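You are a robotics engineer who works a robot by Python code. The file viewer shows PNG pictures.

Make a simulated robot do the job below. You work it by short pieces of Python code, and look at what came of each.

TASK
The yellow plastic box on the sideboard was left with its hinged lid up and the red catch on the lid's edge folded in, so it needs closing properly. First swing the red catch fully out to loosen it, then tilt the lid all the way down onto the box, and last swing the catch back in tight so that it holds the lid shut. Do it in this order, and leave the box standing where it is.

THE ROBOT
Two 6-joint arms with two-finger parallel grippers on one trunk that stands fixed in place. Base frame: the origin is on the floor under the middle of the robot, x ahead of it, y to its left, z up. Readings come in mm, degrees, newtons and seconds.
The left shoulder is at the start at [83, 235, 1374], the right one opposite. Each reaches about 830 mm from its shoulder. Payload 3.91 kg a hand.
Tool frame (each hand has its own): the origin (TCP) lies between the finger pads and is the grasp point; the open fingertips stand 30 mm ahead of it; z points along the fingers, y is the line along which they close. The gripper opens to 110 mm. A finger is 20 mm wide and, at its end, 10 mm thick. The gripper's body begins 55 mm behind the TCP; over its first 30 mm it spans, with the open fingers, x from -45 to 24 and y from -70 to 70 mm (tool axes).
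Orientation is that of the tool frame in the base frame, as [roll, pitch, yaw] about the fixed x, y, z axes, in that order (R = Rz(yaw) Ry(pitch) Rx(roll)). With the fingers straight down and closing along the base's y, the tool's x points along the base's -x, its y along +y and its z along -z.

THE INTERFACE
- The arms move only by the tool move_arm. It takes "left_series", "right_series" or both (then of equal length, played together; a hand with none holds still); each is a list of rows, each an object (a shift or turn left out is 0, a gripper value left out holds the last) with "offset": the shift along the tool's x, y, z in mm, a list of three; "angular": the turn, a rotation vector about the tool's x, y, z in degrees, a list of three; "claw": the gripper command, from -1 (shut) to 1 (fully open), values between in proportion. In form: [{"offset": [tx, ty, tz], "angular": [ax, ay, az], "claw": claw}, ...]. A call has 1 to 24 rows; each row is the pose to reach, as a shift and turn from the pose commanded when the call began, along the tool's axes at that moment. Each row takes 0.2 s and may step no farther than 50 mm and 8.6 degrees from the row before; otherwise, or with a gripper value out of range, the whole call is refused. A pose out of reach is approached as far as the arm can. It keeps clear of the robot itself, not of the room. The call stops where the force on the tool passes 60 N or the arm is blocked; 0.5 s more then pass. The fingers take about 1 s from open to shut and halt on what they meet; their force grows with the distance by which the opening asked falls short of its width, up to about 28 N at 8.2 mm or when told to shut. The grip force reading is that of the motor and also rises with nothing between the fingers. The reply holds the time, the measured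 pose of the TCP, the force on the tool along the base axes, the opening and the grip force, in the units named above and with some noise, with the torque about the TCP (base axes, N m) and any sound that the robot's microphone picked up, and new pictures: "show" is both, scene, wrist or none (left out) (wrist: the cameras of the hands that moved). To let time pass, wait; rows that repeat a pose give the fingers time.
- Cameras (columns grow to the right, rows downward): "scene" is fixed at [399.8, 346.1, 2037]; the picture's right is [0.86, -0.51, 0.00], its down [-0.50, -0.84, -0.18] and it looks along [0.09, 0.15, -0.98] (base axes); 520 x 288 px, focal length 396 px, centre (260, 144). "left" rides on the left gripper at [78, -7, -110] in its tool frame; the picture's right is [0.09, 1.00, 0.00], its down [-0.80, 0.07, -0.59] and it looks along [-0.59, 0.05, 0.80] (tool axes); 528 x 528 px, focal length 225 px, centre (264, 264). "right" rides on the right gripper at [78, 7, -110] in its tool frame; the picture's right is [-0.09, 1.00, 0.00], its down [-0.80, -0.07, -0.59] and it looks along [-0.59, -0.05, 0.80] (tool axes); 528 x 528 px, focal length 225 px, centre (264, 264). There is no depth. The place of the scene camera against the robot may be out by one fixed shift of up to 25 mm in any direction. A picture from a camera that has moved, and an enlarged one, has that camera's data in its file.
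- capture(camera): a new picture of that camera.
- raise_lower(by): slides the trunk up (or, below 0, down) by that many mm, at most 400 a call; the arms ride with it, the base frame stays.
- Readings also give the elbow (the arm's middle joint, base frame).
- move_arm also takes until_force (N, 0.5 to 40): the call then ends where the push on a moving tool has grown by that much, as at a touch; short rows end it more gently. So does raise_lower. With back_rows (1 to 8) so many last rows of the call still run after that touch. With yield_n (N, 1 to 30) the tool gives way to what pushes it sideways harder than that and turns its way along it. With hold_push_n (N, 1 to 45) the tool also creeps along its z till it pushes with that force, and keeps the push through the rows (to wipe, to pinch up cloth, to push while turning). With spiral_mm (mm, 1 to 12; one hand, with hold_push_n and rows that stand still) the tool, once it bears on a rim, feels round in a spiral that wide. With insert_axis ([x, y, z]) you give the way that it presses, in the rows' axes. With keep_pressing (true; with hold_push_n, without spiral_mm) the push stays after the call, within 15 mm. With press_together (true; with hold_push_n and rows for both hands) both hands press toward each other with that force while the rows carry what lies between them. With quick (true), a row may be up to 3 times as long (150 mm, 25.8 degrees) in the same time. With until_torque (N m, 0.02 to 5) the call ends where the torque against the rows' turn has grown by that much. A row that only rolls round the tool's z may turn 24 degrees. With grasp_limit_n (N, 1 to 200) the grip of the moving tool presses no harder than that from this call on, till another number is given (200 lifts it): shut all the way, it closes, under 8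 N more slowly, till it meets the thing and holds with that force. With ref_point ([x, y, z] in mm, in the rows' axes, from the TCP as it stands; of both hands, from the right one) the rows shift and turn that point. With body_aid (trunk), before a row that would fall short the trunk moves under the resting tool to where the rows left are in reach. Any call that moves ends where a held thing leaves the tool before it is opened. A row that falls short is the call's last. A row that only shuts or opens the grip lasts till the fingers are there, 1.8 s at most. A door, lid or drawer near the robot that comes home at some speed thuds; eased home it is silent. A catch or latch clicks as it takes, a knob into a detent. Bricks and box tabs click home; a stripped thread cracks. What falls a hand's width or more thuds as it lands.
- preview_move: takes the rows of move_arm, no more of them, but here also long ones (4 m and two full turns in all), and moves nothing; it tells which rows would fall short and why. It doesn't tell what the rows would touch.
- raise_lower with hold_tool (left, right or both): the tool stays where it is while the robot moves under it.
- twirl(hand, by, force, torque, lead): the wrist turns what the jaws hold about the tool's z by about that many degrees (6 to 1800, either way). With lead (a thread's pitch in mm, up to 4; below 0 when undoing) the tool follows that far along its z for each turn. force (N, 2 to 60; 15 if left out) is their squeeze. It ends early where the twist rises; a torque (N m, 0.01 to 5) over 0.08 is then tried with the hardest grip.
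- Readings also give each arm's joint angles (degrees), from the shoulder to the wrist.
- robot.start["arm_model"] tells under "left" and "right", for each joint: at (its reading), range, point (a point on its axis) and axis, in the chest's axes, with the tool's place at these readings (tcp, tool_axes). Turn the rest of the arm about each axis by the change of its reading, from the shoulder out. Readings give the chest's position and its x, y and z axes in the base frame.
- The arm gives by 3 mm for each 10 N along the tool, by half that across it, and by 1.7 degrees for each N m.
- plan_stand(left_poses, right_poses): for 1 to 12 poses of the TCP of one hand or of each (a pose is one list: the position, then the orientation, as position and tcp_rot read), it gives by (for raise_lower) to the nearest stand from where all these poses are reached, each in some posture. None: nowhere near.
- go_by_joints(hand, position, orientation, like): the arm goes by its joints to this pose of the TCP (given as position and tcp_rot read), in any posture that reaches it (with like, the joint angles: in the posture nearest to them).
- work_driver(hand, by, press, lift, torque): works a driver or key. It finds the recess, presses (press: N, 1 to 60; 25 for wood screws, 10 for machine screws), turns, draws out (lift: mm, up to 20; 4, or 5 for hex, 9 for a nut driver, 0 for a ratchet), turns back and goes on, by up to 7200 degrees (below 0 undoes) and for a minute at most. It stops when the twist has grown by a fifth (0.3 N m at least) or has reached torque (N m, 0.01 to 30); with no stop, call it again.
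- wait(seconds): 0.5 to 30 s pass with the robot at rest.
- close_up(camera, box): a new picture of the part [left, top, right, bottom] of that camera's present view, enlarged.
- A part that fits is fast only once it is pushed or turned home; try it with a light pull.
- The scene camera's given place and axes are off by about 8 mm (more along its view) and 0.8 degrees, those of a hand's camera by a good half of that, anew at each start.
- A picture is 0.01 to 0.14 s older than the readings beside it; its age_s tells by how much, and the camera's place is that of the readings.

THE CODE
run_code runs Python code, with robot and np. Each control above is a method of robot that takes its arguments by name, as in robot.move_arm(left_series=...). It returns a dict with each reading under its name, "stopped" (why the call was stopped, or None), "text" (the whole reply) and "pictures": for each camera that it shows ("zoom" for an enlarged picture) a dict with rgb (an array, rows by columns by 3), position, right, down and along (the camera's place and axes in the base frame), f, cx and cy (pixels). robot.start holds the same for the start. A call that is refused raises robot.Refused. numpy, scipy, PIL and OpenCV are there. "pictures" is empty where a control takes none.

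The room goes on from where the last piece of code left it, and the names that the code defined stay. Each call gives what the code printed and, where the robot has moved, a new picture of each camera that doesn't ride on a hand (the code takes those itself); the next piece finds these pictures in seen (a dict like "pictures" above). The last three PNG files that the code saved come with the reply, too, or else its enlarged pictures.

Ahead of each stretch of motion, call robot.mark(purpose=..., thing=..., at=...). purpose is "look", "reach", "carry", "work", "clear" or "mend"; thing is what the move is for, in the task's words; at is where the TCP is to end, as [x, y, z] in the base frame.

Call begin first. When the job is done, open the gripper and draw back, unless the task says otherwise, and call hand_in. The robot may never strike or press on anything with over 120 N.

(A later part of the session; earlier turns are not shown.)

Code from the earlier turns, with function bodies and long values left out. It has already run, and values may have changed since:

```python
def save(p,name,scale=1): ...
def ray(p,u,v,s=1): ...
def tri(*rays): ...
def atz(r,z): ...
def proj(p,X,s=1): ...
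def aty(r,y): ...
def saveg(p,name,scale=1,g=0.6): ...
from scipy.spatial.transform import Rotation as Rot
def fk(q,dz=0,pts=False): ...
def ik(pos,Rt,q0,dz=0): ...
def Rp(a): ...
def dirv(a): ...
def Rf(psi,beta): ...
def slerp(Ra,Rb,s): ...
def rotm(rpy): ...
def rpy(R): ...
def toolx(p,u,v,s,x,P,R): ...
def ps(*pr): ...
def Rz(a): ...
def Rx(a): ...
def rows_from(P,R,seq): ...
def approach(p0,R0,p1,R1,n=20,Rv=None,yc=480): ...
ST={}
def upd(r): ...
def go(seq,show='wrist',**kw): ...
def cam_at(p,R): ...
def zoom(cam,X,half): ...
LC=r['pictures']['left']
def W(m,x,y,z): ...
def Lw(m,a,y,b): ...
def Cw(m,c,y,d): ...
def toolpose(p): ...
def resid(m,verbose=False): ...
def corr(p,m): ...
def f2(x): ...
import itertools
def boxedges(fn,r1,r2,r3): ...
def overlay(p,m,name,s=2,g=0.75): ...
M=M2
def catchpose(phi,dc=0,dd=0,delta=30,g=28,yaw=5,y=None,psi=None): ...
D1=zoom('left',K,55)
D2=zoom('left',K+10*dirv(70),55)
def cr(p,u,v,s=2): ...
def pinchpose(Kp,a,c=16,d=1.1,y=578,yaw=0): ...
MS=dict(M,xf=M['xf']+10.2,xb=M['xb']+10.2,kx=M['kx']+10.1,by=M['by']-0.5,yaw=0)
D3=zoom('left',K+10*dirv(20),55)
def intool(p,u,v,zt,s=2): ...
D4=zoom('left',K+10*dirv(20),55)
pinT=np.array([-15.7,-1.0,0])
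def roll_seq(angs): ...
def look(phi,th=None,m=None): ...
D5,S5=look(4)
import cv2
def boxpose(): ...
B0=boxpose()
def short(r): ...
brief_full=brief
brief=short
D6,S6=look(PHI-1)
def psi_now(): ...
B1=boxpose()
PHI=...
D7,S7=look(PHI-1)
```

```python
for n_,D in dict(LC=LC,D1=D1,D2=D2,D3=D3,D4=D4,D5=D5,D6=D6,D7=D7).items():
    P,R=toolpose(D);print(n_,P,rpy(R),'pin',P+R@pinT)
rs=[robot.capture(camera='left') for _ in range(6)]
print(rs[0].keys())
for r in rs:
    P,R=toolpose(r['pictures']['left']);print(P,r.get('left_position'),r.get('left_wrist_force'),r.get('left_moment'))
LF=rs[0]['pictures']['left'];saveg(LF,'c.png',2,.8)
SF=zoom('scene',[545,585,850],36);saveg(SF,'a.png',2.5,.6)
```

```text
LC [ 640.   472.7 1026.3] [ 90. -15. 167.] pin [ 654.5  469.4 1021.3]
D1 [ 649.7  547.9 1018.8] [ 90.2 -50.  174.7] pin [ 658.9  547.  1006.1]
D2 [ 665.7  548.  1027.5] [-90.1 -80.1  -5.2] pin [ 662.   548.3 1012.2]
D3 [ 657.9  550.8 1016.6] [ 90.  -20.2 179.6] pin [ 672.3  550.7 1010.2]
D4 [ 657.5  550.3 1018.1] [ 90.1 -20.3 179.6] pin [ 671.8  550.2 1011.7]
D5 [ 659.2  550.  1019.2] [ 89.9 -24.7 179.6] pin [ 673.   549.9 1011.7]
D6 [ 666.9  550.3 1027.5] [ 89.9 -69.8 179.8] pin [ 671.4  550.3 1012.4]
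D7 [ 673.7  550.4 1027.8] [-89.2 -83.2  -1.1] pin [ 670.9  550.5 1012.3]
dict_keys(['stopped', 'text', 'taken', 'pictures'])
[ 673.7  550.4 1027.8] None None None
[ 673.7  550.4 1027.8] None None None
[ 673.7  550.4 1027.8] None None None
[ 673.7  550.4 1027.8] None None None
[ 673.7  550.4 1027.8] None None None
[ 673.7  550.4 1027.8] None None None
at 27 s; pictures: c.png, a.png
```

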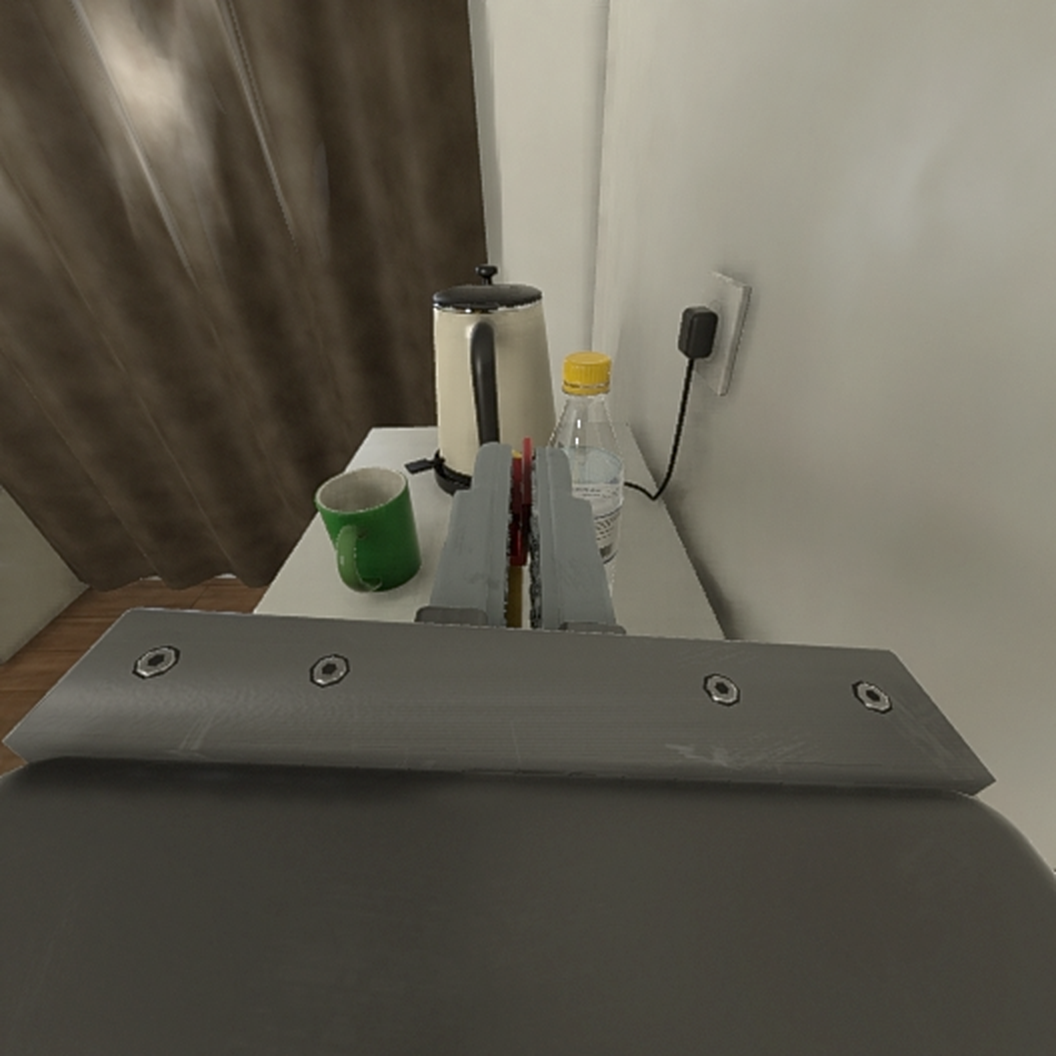

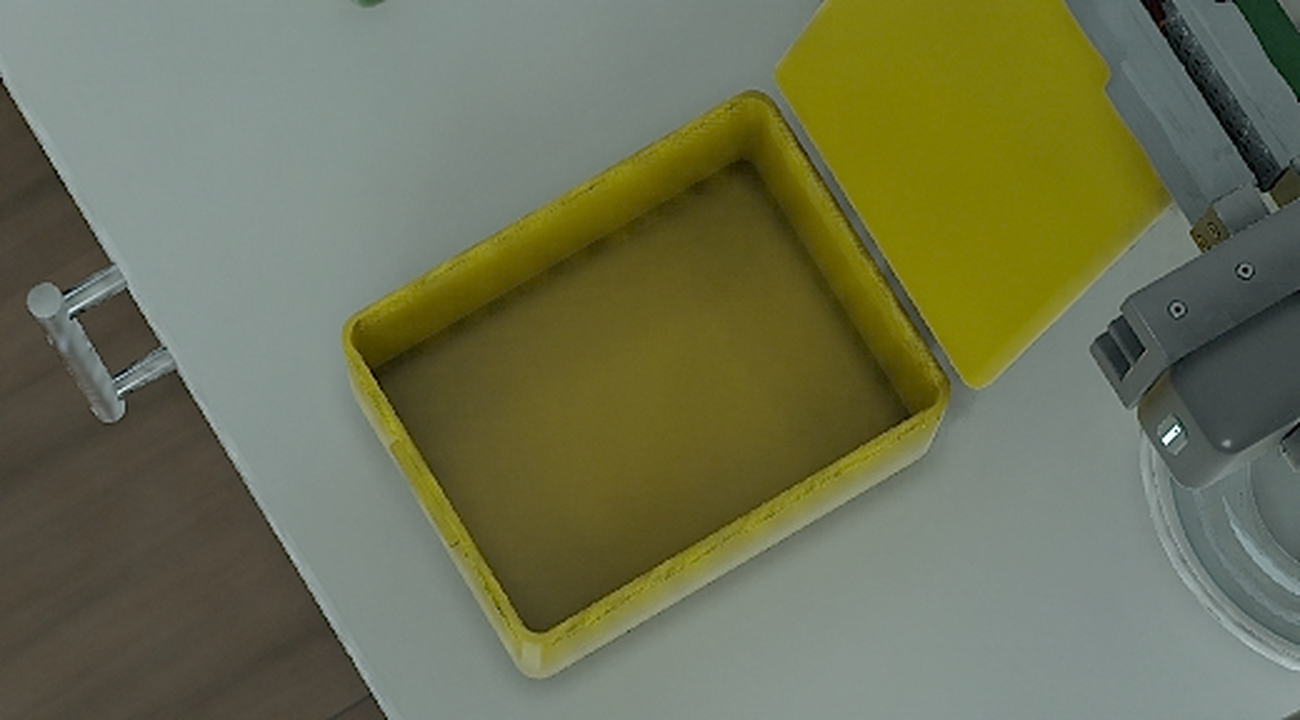

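```python
B2=boxpose()
seq=[(p+np.array([0,0,0.5]),R) for i,(p,R) in enumerate(roll_seq([1,2,3,3.5,3.5,3.5]))]
r=go(seq,show='none');PHI=psi_now()-20;B=boxpose();print(round(PHI,1),B-B0,B-B2)
D8,S8=look(PHI-1);P,R=toolpose(D8);print(P,rpy(R),P+R@pinT)
```

```text
{'position': [676.9, 550.7, 1028.0], 'wrist_force': [-0.4, -0.6, -1.6], 'moment': [0.0, -0.13, 0.0], 'grip_width': 6.1} None ['left_mean force: [0.58, 0.17, -0.37]', 'right_mean force: [0.03, 0.16, -0.15]']
err [-0.6  0.3 -0.6] [-0.1 -0.3 -0.3]
80.0 [-6.3  1.6  0.9] [-1.4  0.4  0.2]
pin [ 673.2  550.7 1012.7]
[ 673.9  551.3 1027.3] [-90.6 -80.    0.2] [ 670.2  551.3 1012. ]
at 29 s; pictures: scene, a.png, b.png
```

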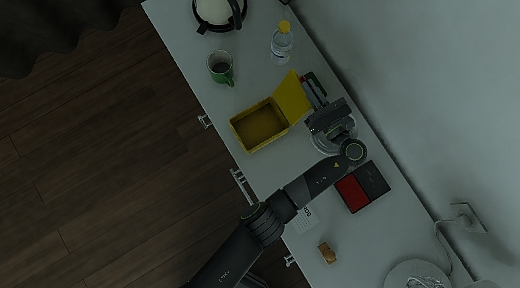

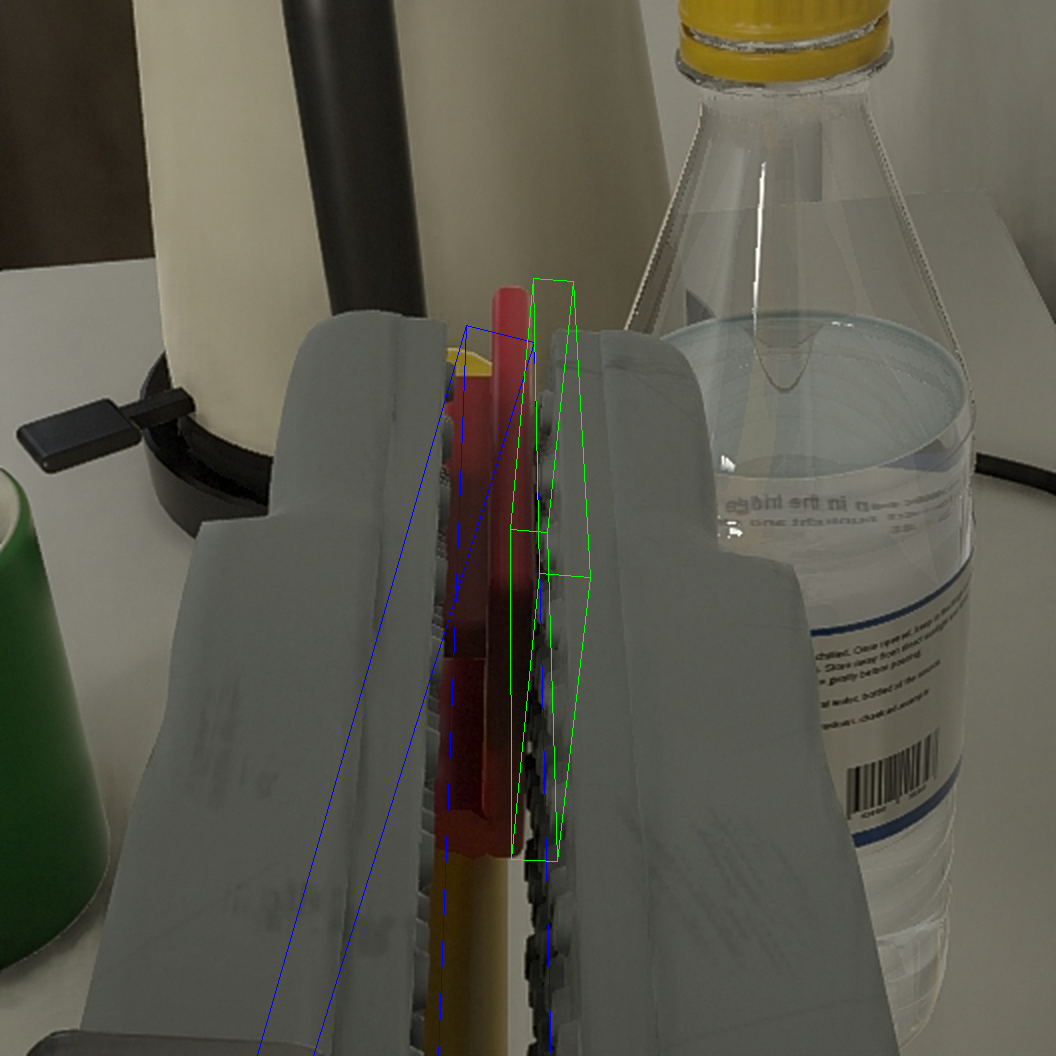

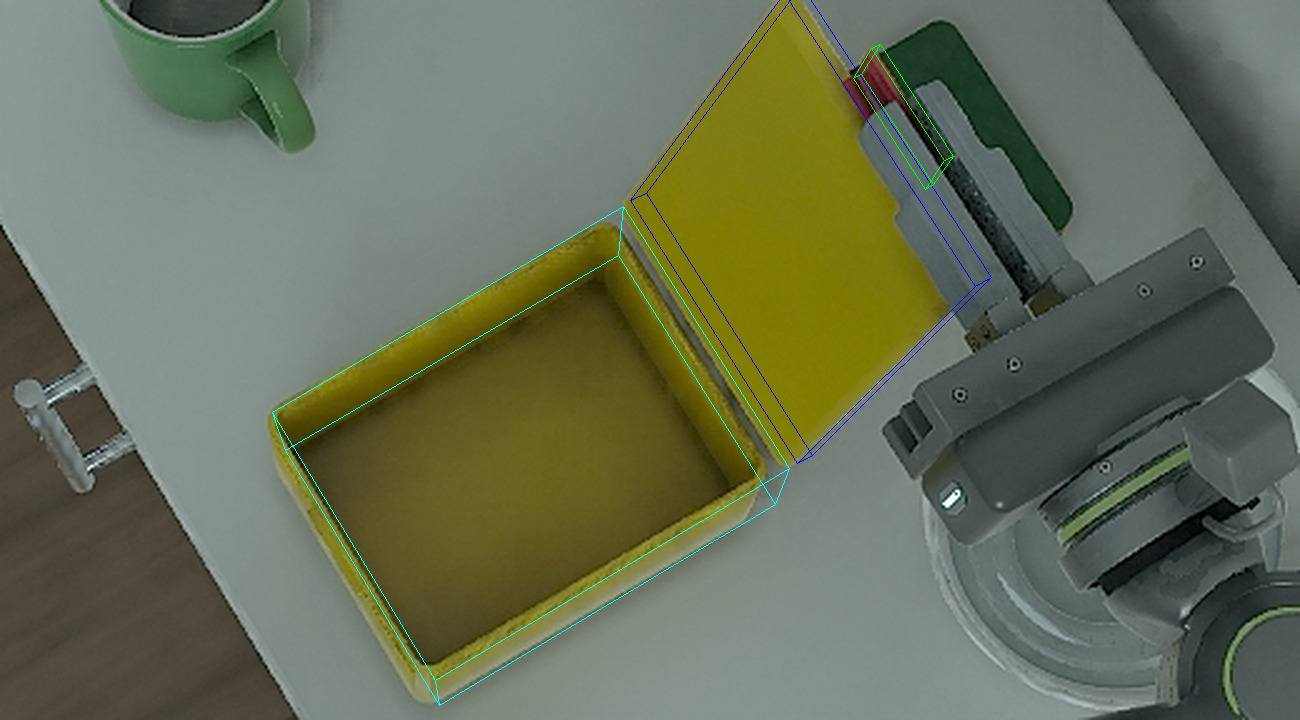

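```python
pin_c=ST['cP']+ST['cR']@pinT
OFF=pin_c-np.array([671.7,pin_c[1],1012.0]);yT=pin_c[1];print(OFF)
Rbase=ST['cR'].copy();xx=Rbase[:,0];psib=np.degrees(np.arctan2(xx[2],-xx[0]));print(psib,Rbase[:,2]*100)
def Ry(a): return Rot.from_euler('y',a,degrees=True).as_matrix()
def lidpin(th,dx,dr=0):
    v=Ry(th-110.3)@np.array([57.3,0,143.9]);return np.array([606+dx,yT,868.])+v*(1+dr/154.9)
def lidpose(th,dx,dr=0,phi=76.5):
    R=Ry(th-90+phi-psib)@Rbase;return lidpin(th,dx,dr)+OFF-R@pinT,R
def mstate(th,dx,phi=75,dy=-0.5):
    k=lidpin(th,dx);return dict(M,xf=M['xf']+dx,xb=M['xb']+dx,kx=k[0],kz=k[2],th=th,by=M['by']+dy,yaw=0,phi=phi)
robot.mark(purpose='work',thing='hinged lid',at=[float(x) for x in lidpose(0,0)[0]])
r=go([lidpose(t,3.2,0.3) for t in (110.3,108,105,102,100)],show='none');B=boxpose();print('box dx from start',B[0]-B0[0]+10.2,B-B0)
D9,S9=look(75,m=mstate(100,3.2));P,R=toolpose(D9);print(P+R@pinT+[1.5,0,0],lidpin(100,3.2))
```

```text
[2.  0.  1.3]
100.29737359371521 [  0.2 100.    0.3]
{'position': [640.7, 551.8, 1038.4], 'wrist_force': [0.6, -0.3, 1.0], 'moment': [-0.12, 0.02, 0.03], 'grip_width': 5.6} None []
err [-1.3  1.4  1.2] [-0.2  0.  -0.1]
box dx from start 0.5055534020325005 [-9.7  0.   0. ]
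pin [ 640.7  551.8 1022.7]
[ 641.   550.6 1020.9] [ 639.8  550.5 1019.8]
at 30 s; pictures: scene, a.png, b.png
```

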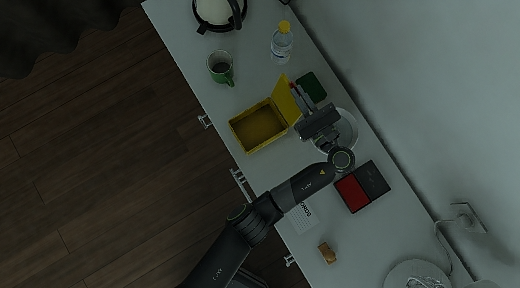

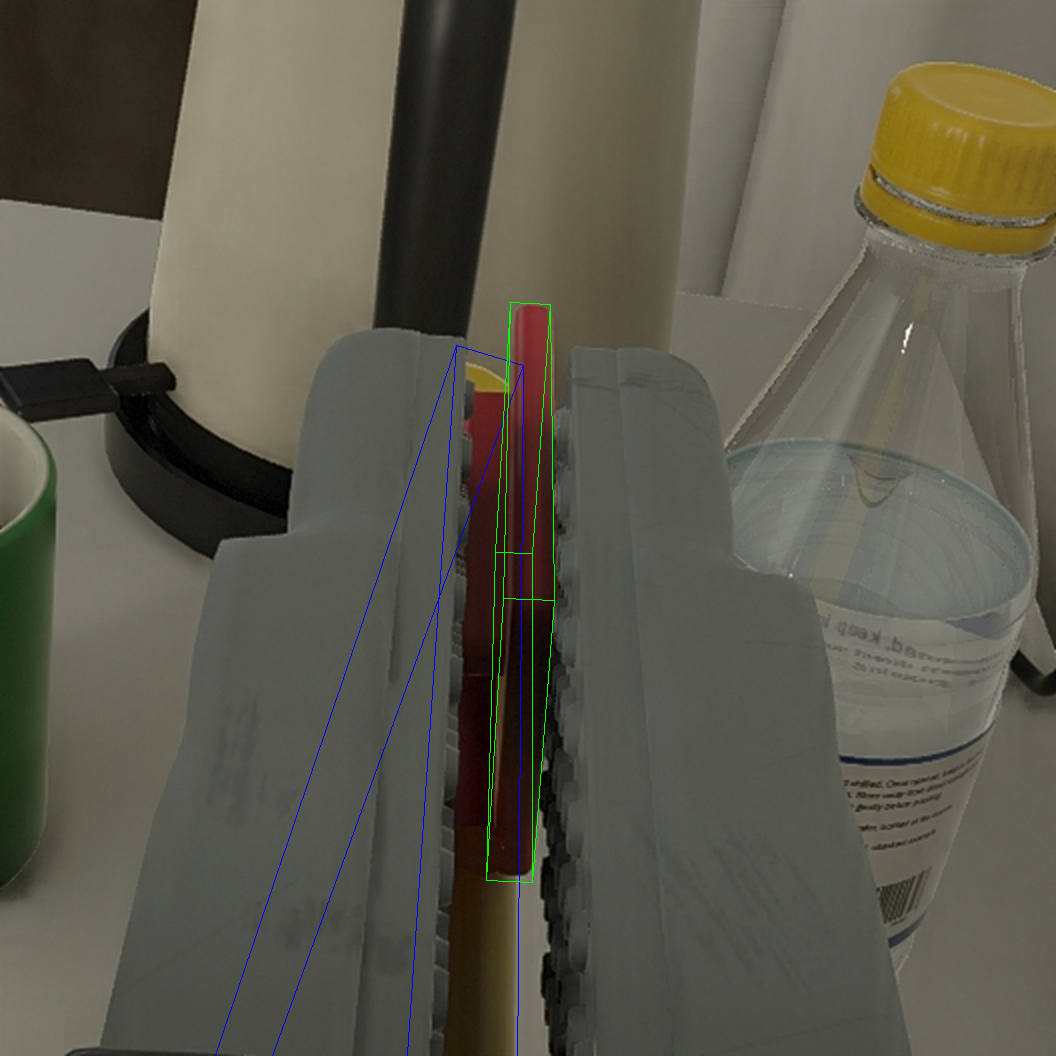

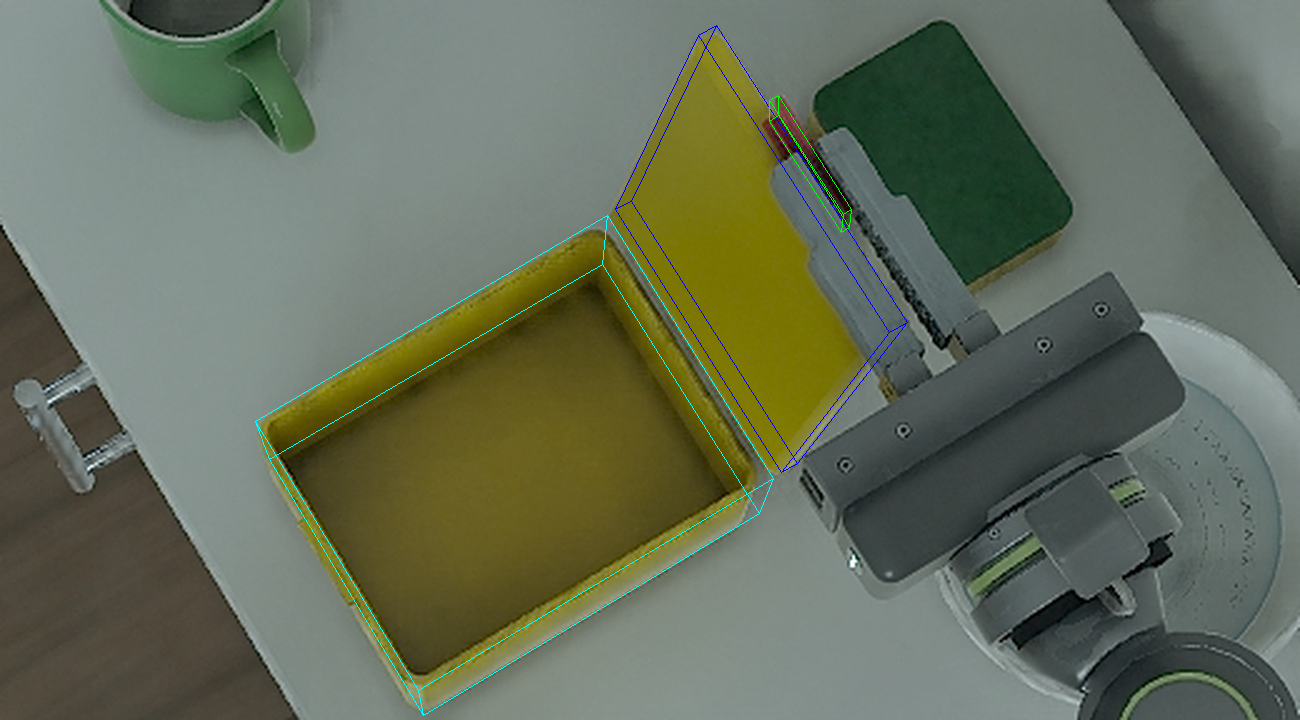

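```python
ths=[99.5,96.5,92.5,88,83,78,73,68,63,58,53,48,43,38,33,28,23.5,19.5,16,13,11,10]
seq=[lidpose(t,0.5,1.0*np.sin(np.radians(t)),phi=76) for t in ths]
print(robot.preview_move(left_series=rows_from(ST['cP'],ST['cR'],seq))['text'])
r=go(seq,show='none');brief_full(r)
def look(m,X=None,half=75):
    D=zoom('left',ST['P']+25*ST['R'][:,2]-5*ST['R'][:,0] if X is None else X,half);overlay(D,m,'a.png')
    S=zoom('scene',[500,560,860],44);overlay(S,m,'b.png',2.5,.6)
    return D,S
D10,S10=look(mstate(10,0.5),half=130);P,R=toolpose(D10);print(P+R@pinT,lidpin(10,.5))
```

```text
every row is in reach
{'position': [440.3, 550.0, 901.1], 'wrist_force': [-0.7, 0.3, 0.5], 'moment': [-0.02, -0.12, -0.04], 'grip_width': 5.8} None []
err [-0.5 -0.4  1.2] [ 0.   0.1 -0.1]
t: 35.4
left_position: [440.3, 550.0, 901.1]
left_tcp_rot: [89.9, 3.9, -179.9]
left_wrist_force: [-0.7, 0.3, 0.5]
left_moment: [-0.02, -0.12, -0.04]
left_grip_width: 5.8
left_grasp_force: 17.2
left_joint angles: [7.5, 22.3, 0.0, 91.6, -67.8, -92.5, -4.5]
left_elbow: [146.4, 365.6, 874.2]
left joints allow a turn about the tool's z of: [160.0, -170.0]
trunk travel left (down, up): [-690.0, 250.0]
chest position: [4.7, -0.1, 1195.5]
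[455.9 550.5 899.1] [454.7 550.5 898.6]
at 35 s; pictures: scene, a.png, b.png
```

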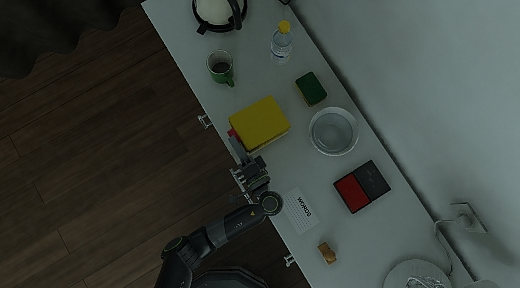

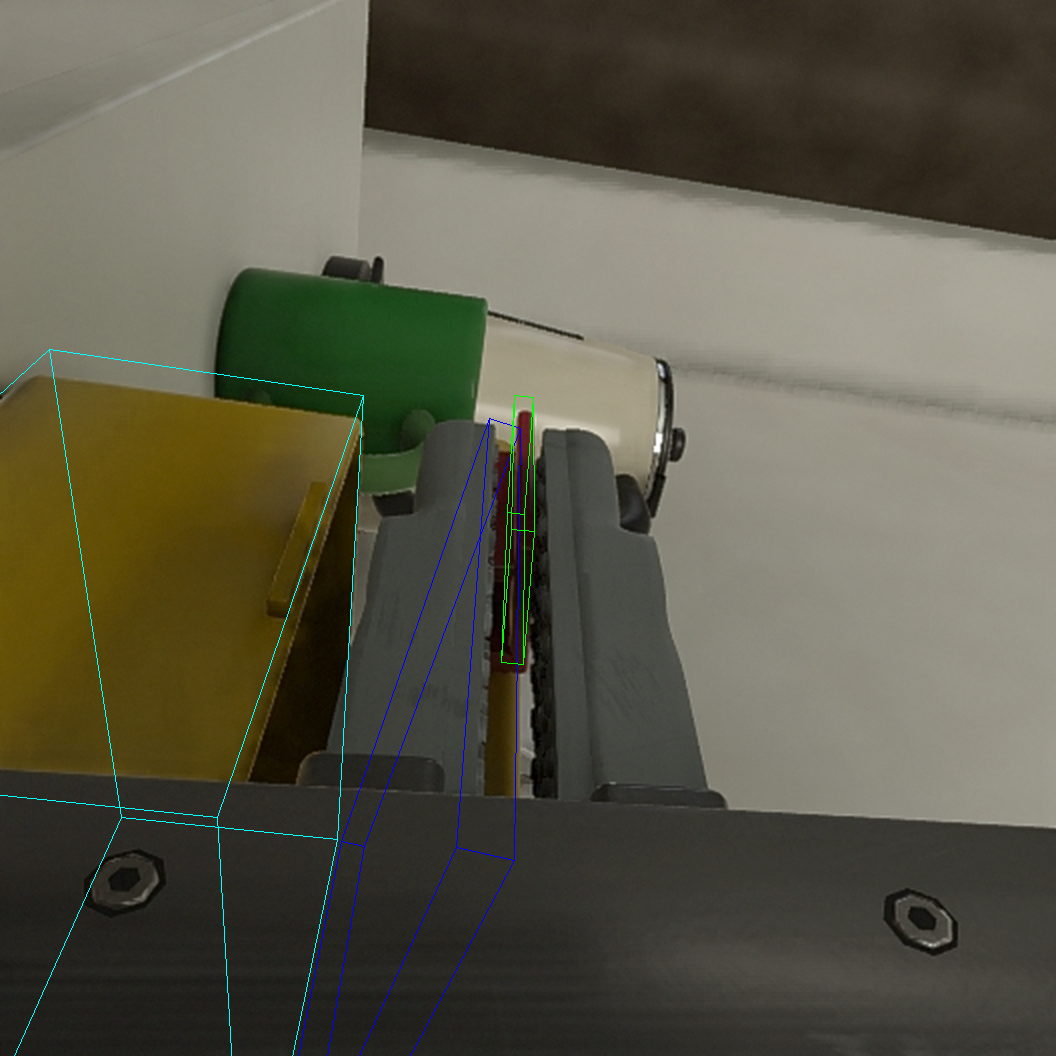

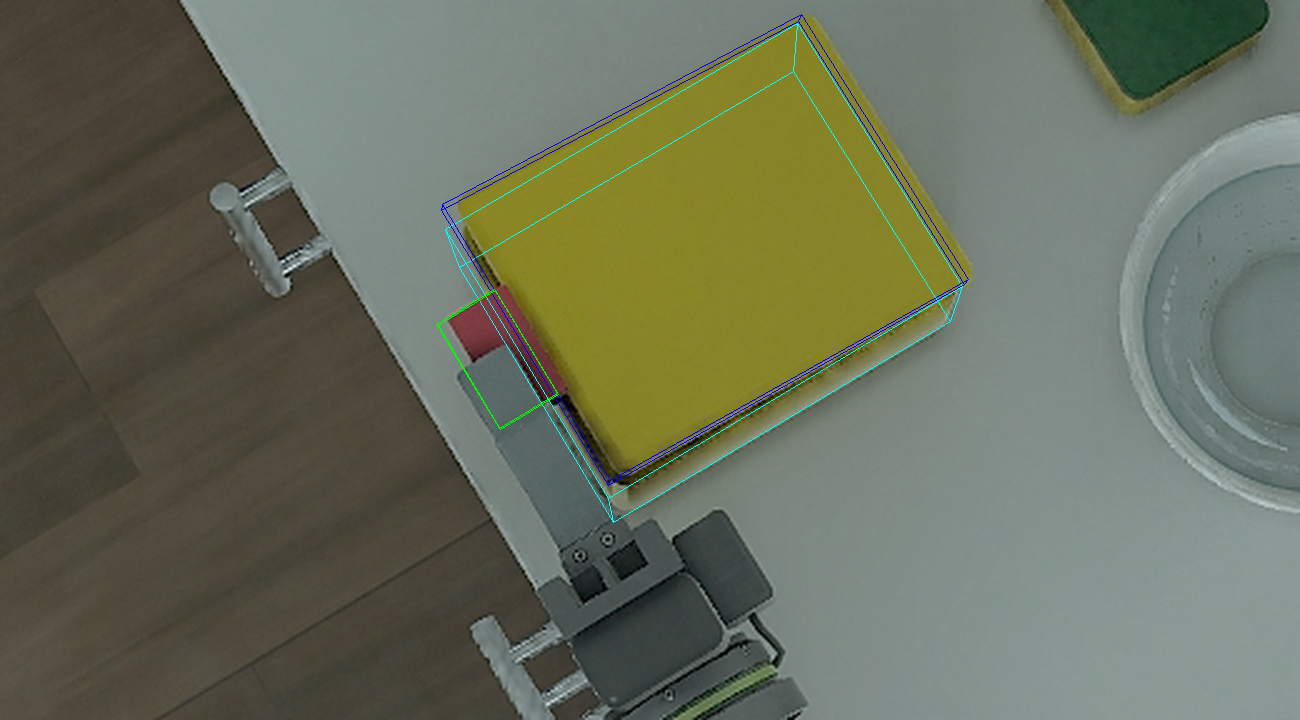

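```python
p,R=ST['cP'].copy(),ST['cR']
r=go([(p+[-0.3*i,0,0],R,18) for i in (0,0,1,2)],show='none')
D11,S11=look(mstate(10,3.2),half=75)
```

```text
{'position': [440.1, 549.7, 901.1], 'wrist_force': [0.0, -0.4, 0.0], 'moment': [0.03, 0.0, 0.02], 'grip_width': 17.8} None []
err [-0.1 -0.7  1.2] [ 0.   0.1 -0.1]
at 37 s; pictures: scene, a.png, b.png
```

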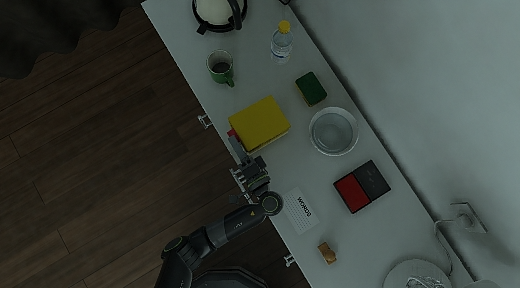

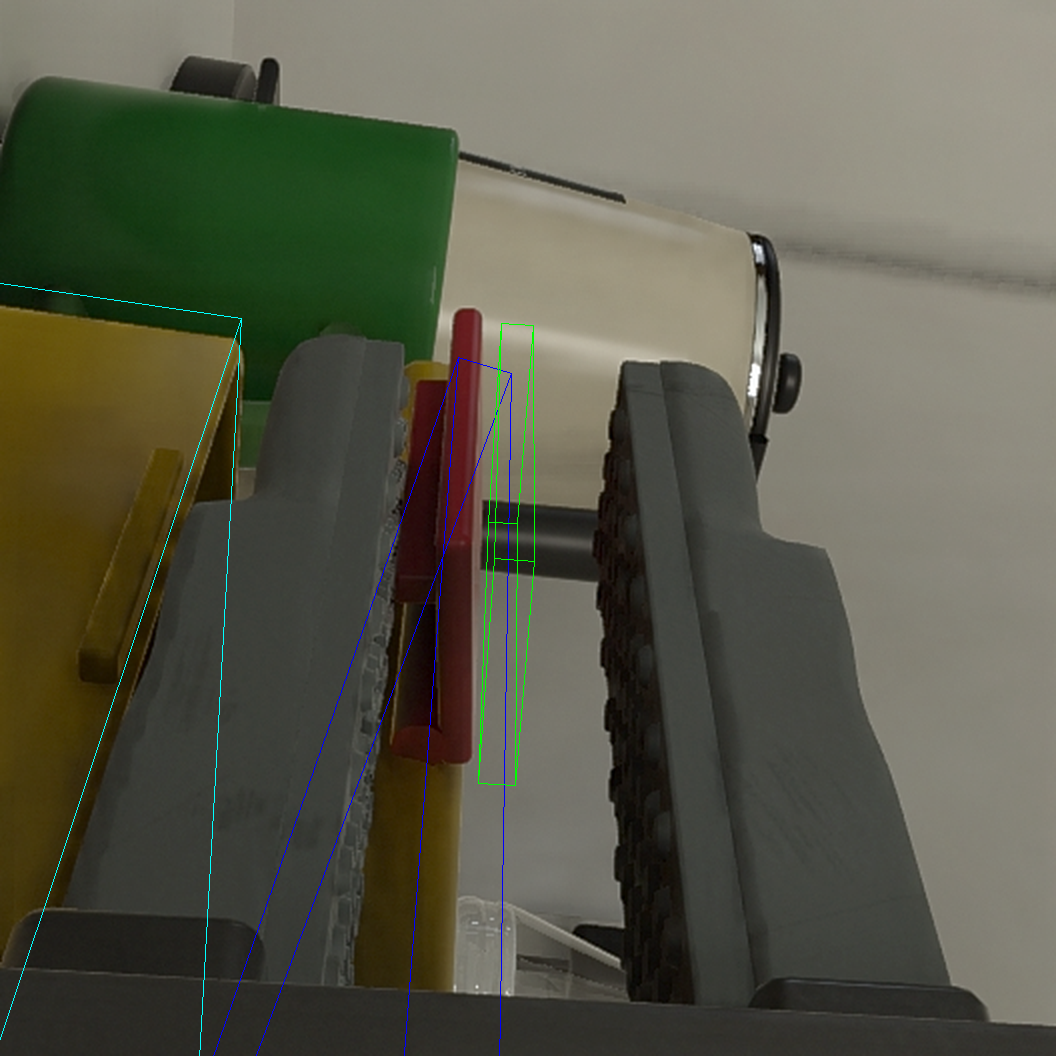

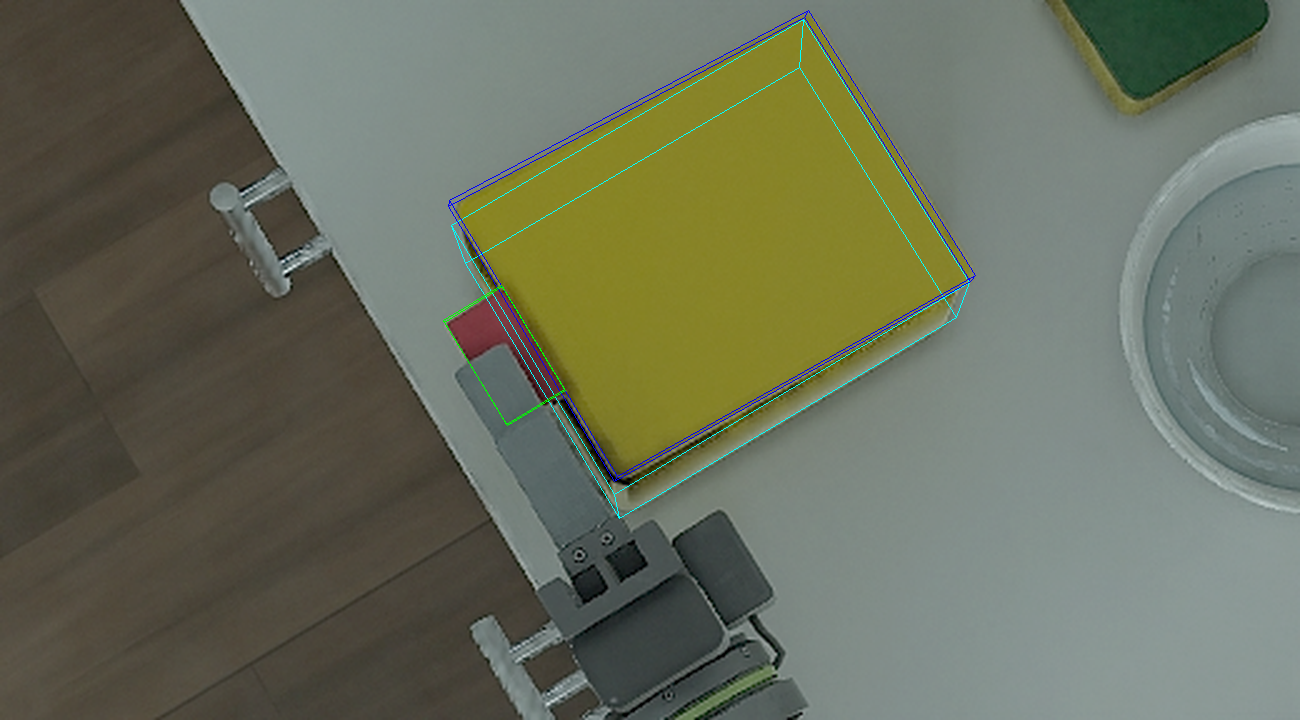

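```python
# model frame -> commanded frame offset, from the hand camera's pose
Pc,Rc=toolpose(D11);OFF2=ST['cP']-Pc;print('OFF2',OFF2,'pin in tool',intool(D11,418,745,556.3-Pc[1]))
OFF2=np.array([0.5,0,0.3])
def bpose(ref,psi,tau,g,zt=10):
    R=Rx(-tau)@Rf(psi,0);return np.array(ref,float)-R@np.array([0,-g/2,zt]),R,g
def grid(r1,r2,r3,n=(5,4,18)): return np.array(list(itertools.product(np.linspace(*r1,n[0]),np.linspace(*r2,n[1]),np.linspace(*r3,n[2]))))
def fingerpts(g,s): 
    a=np.r_[grid((-10,10),(0,10),(4,30),(11,6,14)),grid((-10,10),(0,17),(-25,4),(7,5,10)),grid((-11,11),(0,22),(-55,-25),(5,5,10))];a[:,1]=s*(a[:,1]+g/2);return a
bodypts=grid((-45,24),(-70,70),(-120,-55),(5,11,4))
def sdbox(X,lo,hi):
    q=np.maximum(np.array(lo)-X,X-np.array(hi));return np.linalg.norm(np.maximum(q,0),axis=1)+np.minimum(q.max(1),0)
KC=np.array([454.0,578.1,871.3])
def clear(p,R,g,phi=75):
    out={}
    for n_,pts in (('B',fingerpts(g,-1)),('A',fingerpts(g,1)),('body',bodypts)):
        X=p+pts@R.T;e=X-KC
        C=np.c_[e@dirv(phi-90),e[:,1],e@dirv(phi)]
        dc=min(sdbox(C,(-2.5,-21.7,1.3),(21.2,21.7,4.5)).min(),sdbox(C,(12,-18,-2.3),(15,18,1.3)).min())
        db=min(sdbox(e,(2.5,-57.6,-69),(153,57.6,4.1)).min(),sdbox(e,(-.5,-18,-11),(3,18,-7)).min())
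        out[n_]=(round(float(dc),1),round(float(db),1),round(float(X[:,2].min()-802.5),1))
    return out
print(Pc+Rc@np.array([0,-9,10]))
WP=[((440,560,888.5),-3.5,1.5,22),((439,560,884),-2,4.5,28),((438,560,879.5),0,8,28),((437.5,560,875),2,11.5,28),((437,560,871),4,14.5,28),((436.5,560,868),6,16.5,28),((436,560,866),7.5,18,28),((435,560,864),9,19,28),((432,560,862),12,20.5,28),((428,560,861),15,21.5,28)]
seq=[bpose(*w) for w in WP]
for p,R,g in seq: print(p,clear(p,R,g))
seq=[(p+OFF2,R,28) for p,R,g in seq]
pv=robot.preview_move(left_series=rows_from(ST['cP'],ST['cR'],seq))['text'];print(pv)
if 'every row' in pv and all(clear(*bpose(*w))['body'][2]>10 and clear(*bpose(*w))['B'][1]>2 for w in WP):
    r=go(seq,show='none');brief_full(r)
    D12,S12=look(mstate(0,2.8),X=KC,half=70)
```

```text
OFF2 [0.3 0.3 1. ] pin in tool [-15.9  -5.7   6.2]
[440.6 560.1 889.9]
[439.3 550.3 899.7] {'B': (2.8, 4.2, 64.3), 'A': (34.9, 36.0, 106.8), 'body': (61.8, 25.9, 27.4)}
[438.5 551.1 898.7] {'B': (-1.5, 5.7, 61.9), 'A': (35.1, 36.3, 107.5), 'body': (62.3, 26.3, 30.0)}
[438.  552.  894.8] {'B': (-1.6, 6.0, 60.1), 'A': (29.1, 30.3, 101.9), 'body': (62.3, 26.8, 30.6)}
[438.  553.  890.7] {'B': (-1.6, 6.2, 56.7), 'A': (22.8, 24.1, 95.6), 'body': (61.5, 26.9, 29.1)}
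[438.  553.8 887. ] {'B': (-1.6, 6.6, 52.9), 'A': (17.2, 18.6, 89.9), 'body': (60.7, 25.8, 27.7)}
[438.  554.4 884.2] {'B': (-1.3, 7.1, 49.3), 'A': (12.8, 14.5, 85.5), 'body': (59.9, 25.0, 26.1)}
[437.8 554.8 882.3] {'B': (0.1, 7.6, 46.6), 'A': (9.9, 11.8, 82.5), 'body': (58.9, 24.5, 25.2)}
[437.2 555.  880.3] {'B': (1.5, 8.6, 44.2), 'A': (7.2, 9.9, 79.7), 'body': (58.1, 24.0, 23.7)}
[434.9 555.4 878.3] {'B': (3.8, 11.8, 41.4), 'A': (4.3, 9.5, 76.2), 'body': (57.2, 23.7, 22.2)}
[431.6 555.7 877.2] {'B': (5.5, 16.0, 39.8), 'A': (2.8, 11.4, 73.9), 'body': (56.5, 23.2, 21.2)}
every row is in reach
{'position': [430.9, 557.1, 877.6], 'wrist_force': [1.2, -0.6, -0.4], 'moment': [0.01, 0.0, 0.03], 'grip_width': 28.0} None []
err [-1.2  1.4  0.1] [-0.1 -0.1  0. ]
t: 39.4
left_position: [430.9, 557.1, 877.6]
left_tcp_rot: [112.3, -13.8, 174.4]
left_wrist_force: [1.2, -0.6, -0.4]
left_moment: [0.01, 0.0, 0.03]
left_grip_width: 28.0
left_grasp_force: 0.1
left_joint angles: [6.9, 28.7, 0.0, 99.2, -40.6, -100.9, -26.2]
left_elbow: [140.9, 402.9, 892.7]
left joints allow a turn about the tool's z of: [140.0, -190.0]
trunk travel left (down, up): [-690.0, 250.0]
chest position: [4.8, 0.2, 1195.5]
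at 39 s; pictures: scene, a.png, b.png
```

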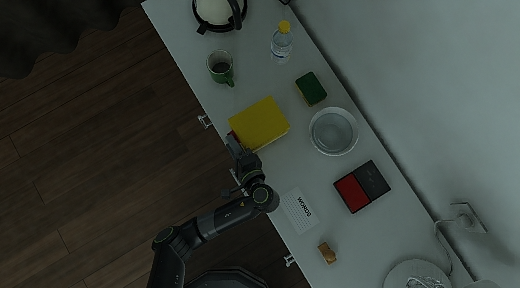

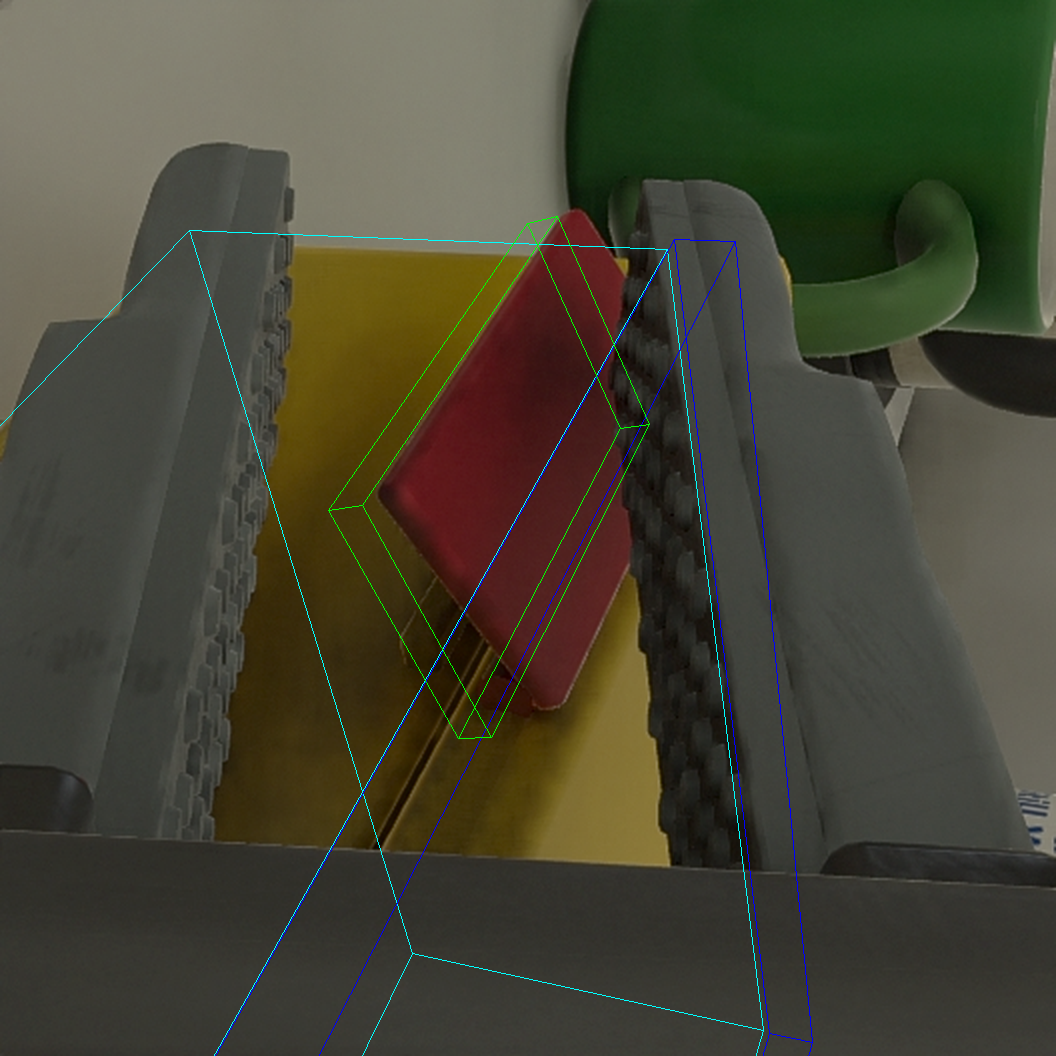

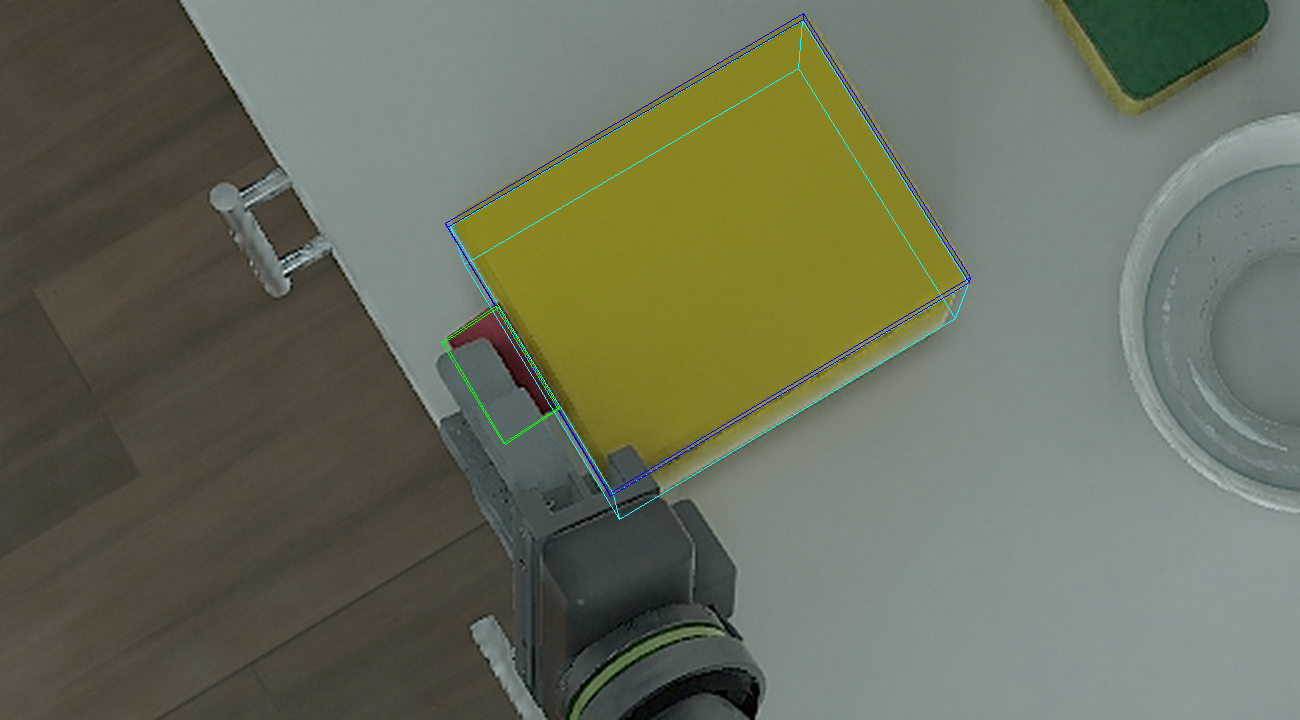

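```python
yR=556.4;yL=599.8
for n_,D,pts in (('D11',D11,dict(pin=((418,745),yR),tipR=((476,545),yR),tipL=((481,310),yL),baseR=((471,761),yR),keepRfb=((80,652),560.5),keepRwb=((80,678),560.5),keepL=((158,449),595.7))),
                 ('D12',D12,dict(tipR=((398,488),yR),tipL=((582,208),yL),baseR=((560,708),yR),keepRfb=((399,637),560.5),keepRwb=((404,665),560.5)))):
    print(n_,{k:aty(cr(D,*uv),y) for k,(uv,y) in pts.items()})
print('keeper',tri(cr(D11,80,652),cr(D12,399,637)),tri(cr(D11,80,678),cr(D12,404,665)))
print(toolpose(D12)[0],ST['P'],ST['cP'])
SG=zoom('scene',[450,585,870],24);saveg(SG,'b.png',2.5,.6)
LG=robot.capture(camera='left')['pictures']['left'];saveg(LG,'c.png',2,.8)
D13=robot.close_up(camera='left',box=[215,235,305,325])['pictures']['zoom'];saveg(D13,'a.png',2,.65)
```

```text
D11 {'pin': array([456.3, 556.4, 894.4]), 'tipR': array([435.1, 556.4, 896.5]), 'tipL': array([435.1, 599.8, 895.8]), 'baseR': array([457.4, 556.4, 899.1]), 'keepRfb': array([454. , 560.5, 864.6]), 'keepRwb': array([456.8, 560.5, 864.5]), 'keepL': array([453.9, 595.7, 864.7])}
D12 {'tipR': array([430.3, 556.4, 873.9]), 'tipL': array([431.5, 599.8, 873.1]), 'baseR': array([450.7, 556.4, 883.3]), 'keepRfb': array([449.7, 560.5, 867.9]), 'keepRwb': array([452.9, 560.5, 867.7])}
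keeper (array([459.4, 568.8, 862.4]), [1.0, 1.0]) (array([462.1, 568.2, 862.5]), [0.9, 0.9])
[430.7 558.3 877.1] [430.9 557.1 877.6] [432.1 555.7 877.5]
at 39 s; pictures: b.png, c.png, a.png
```

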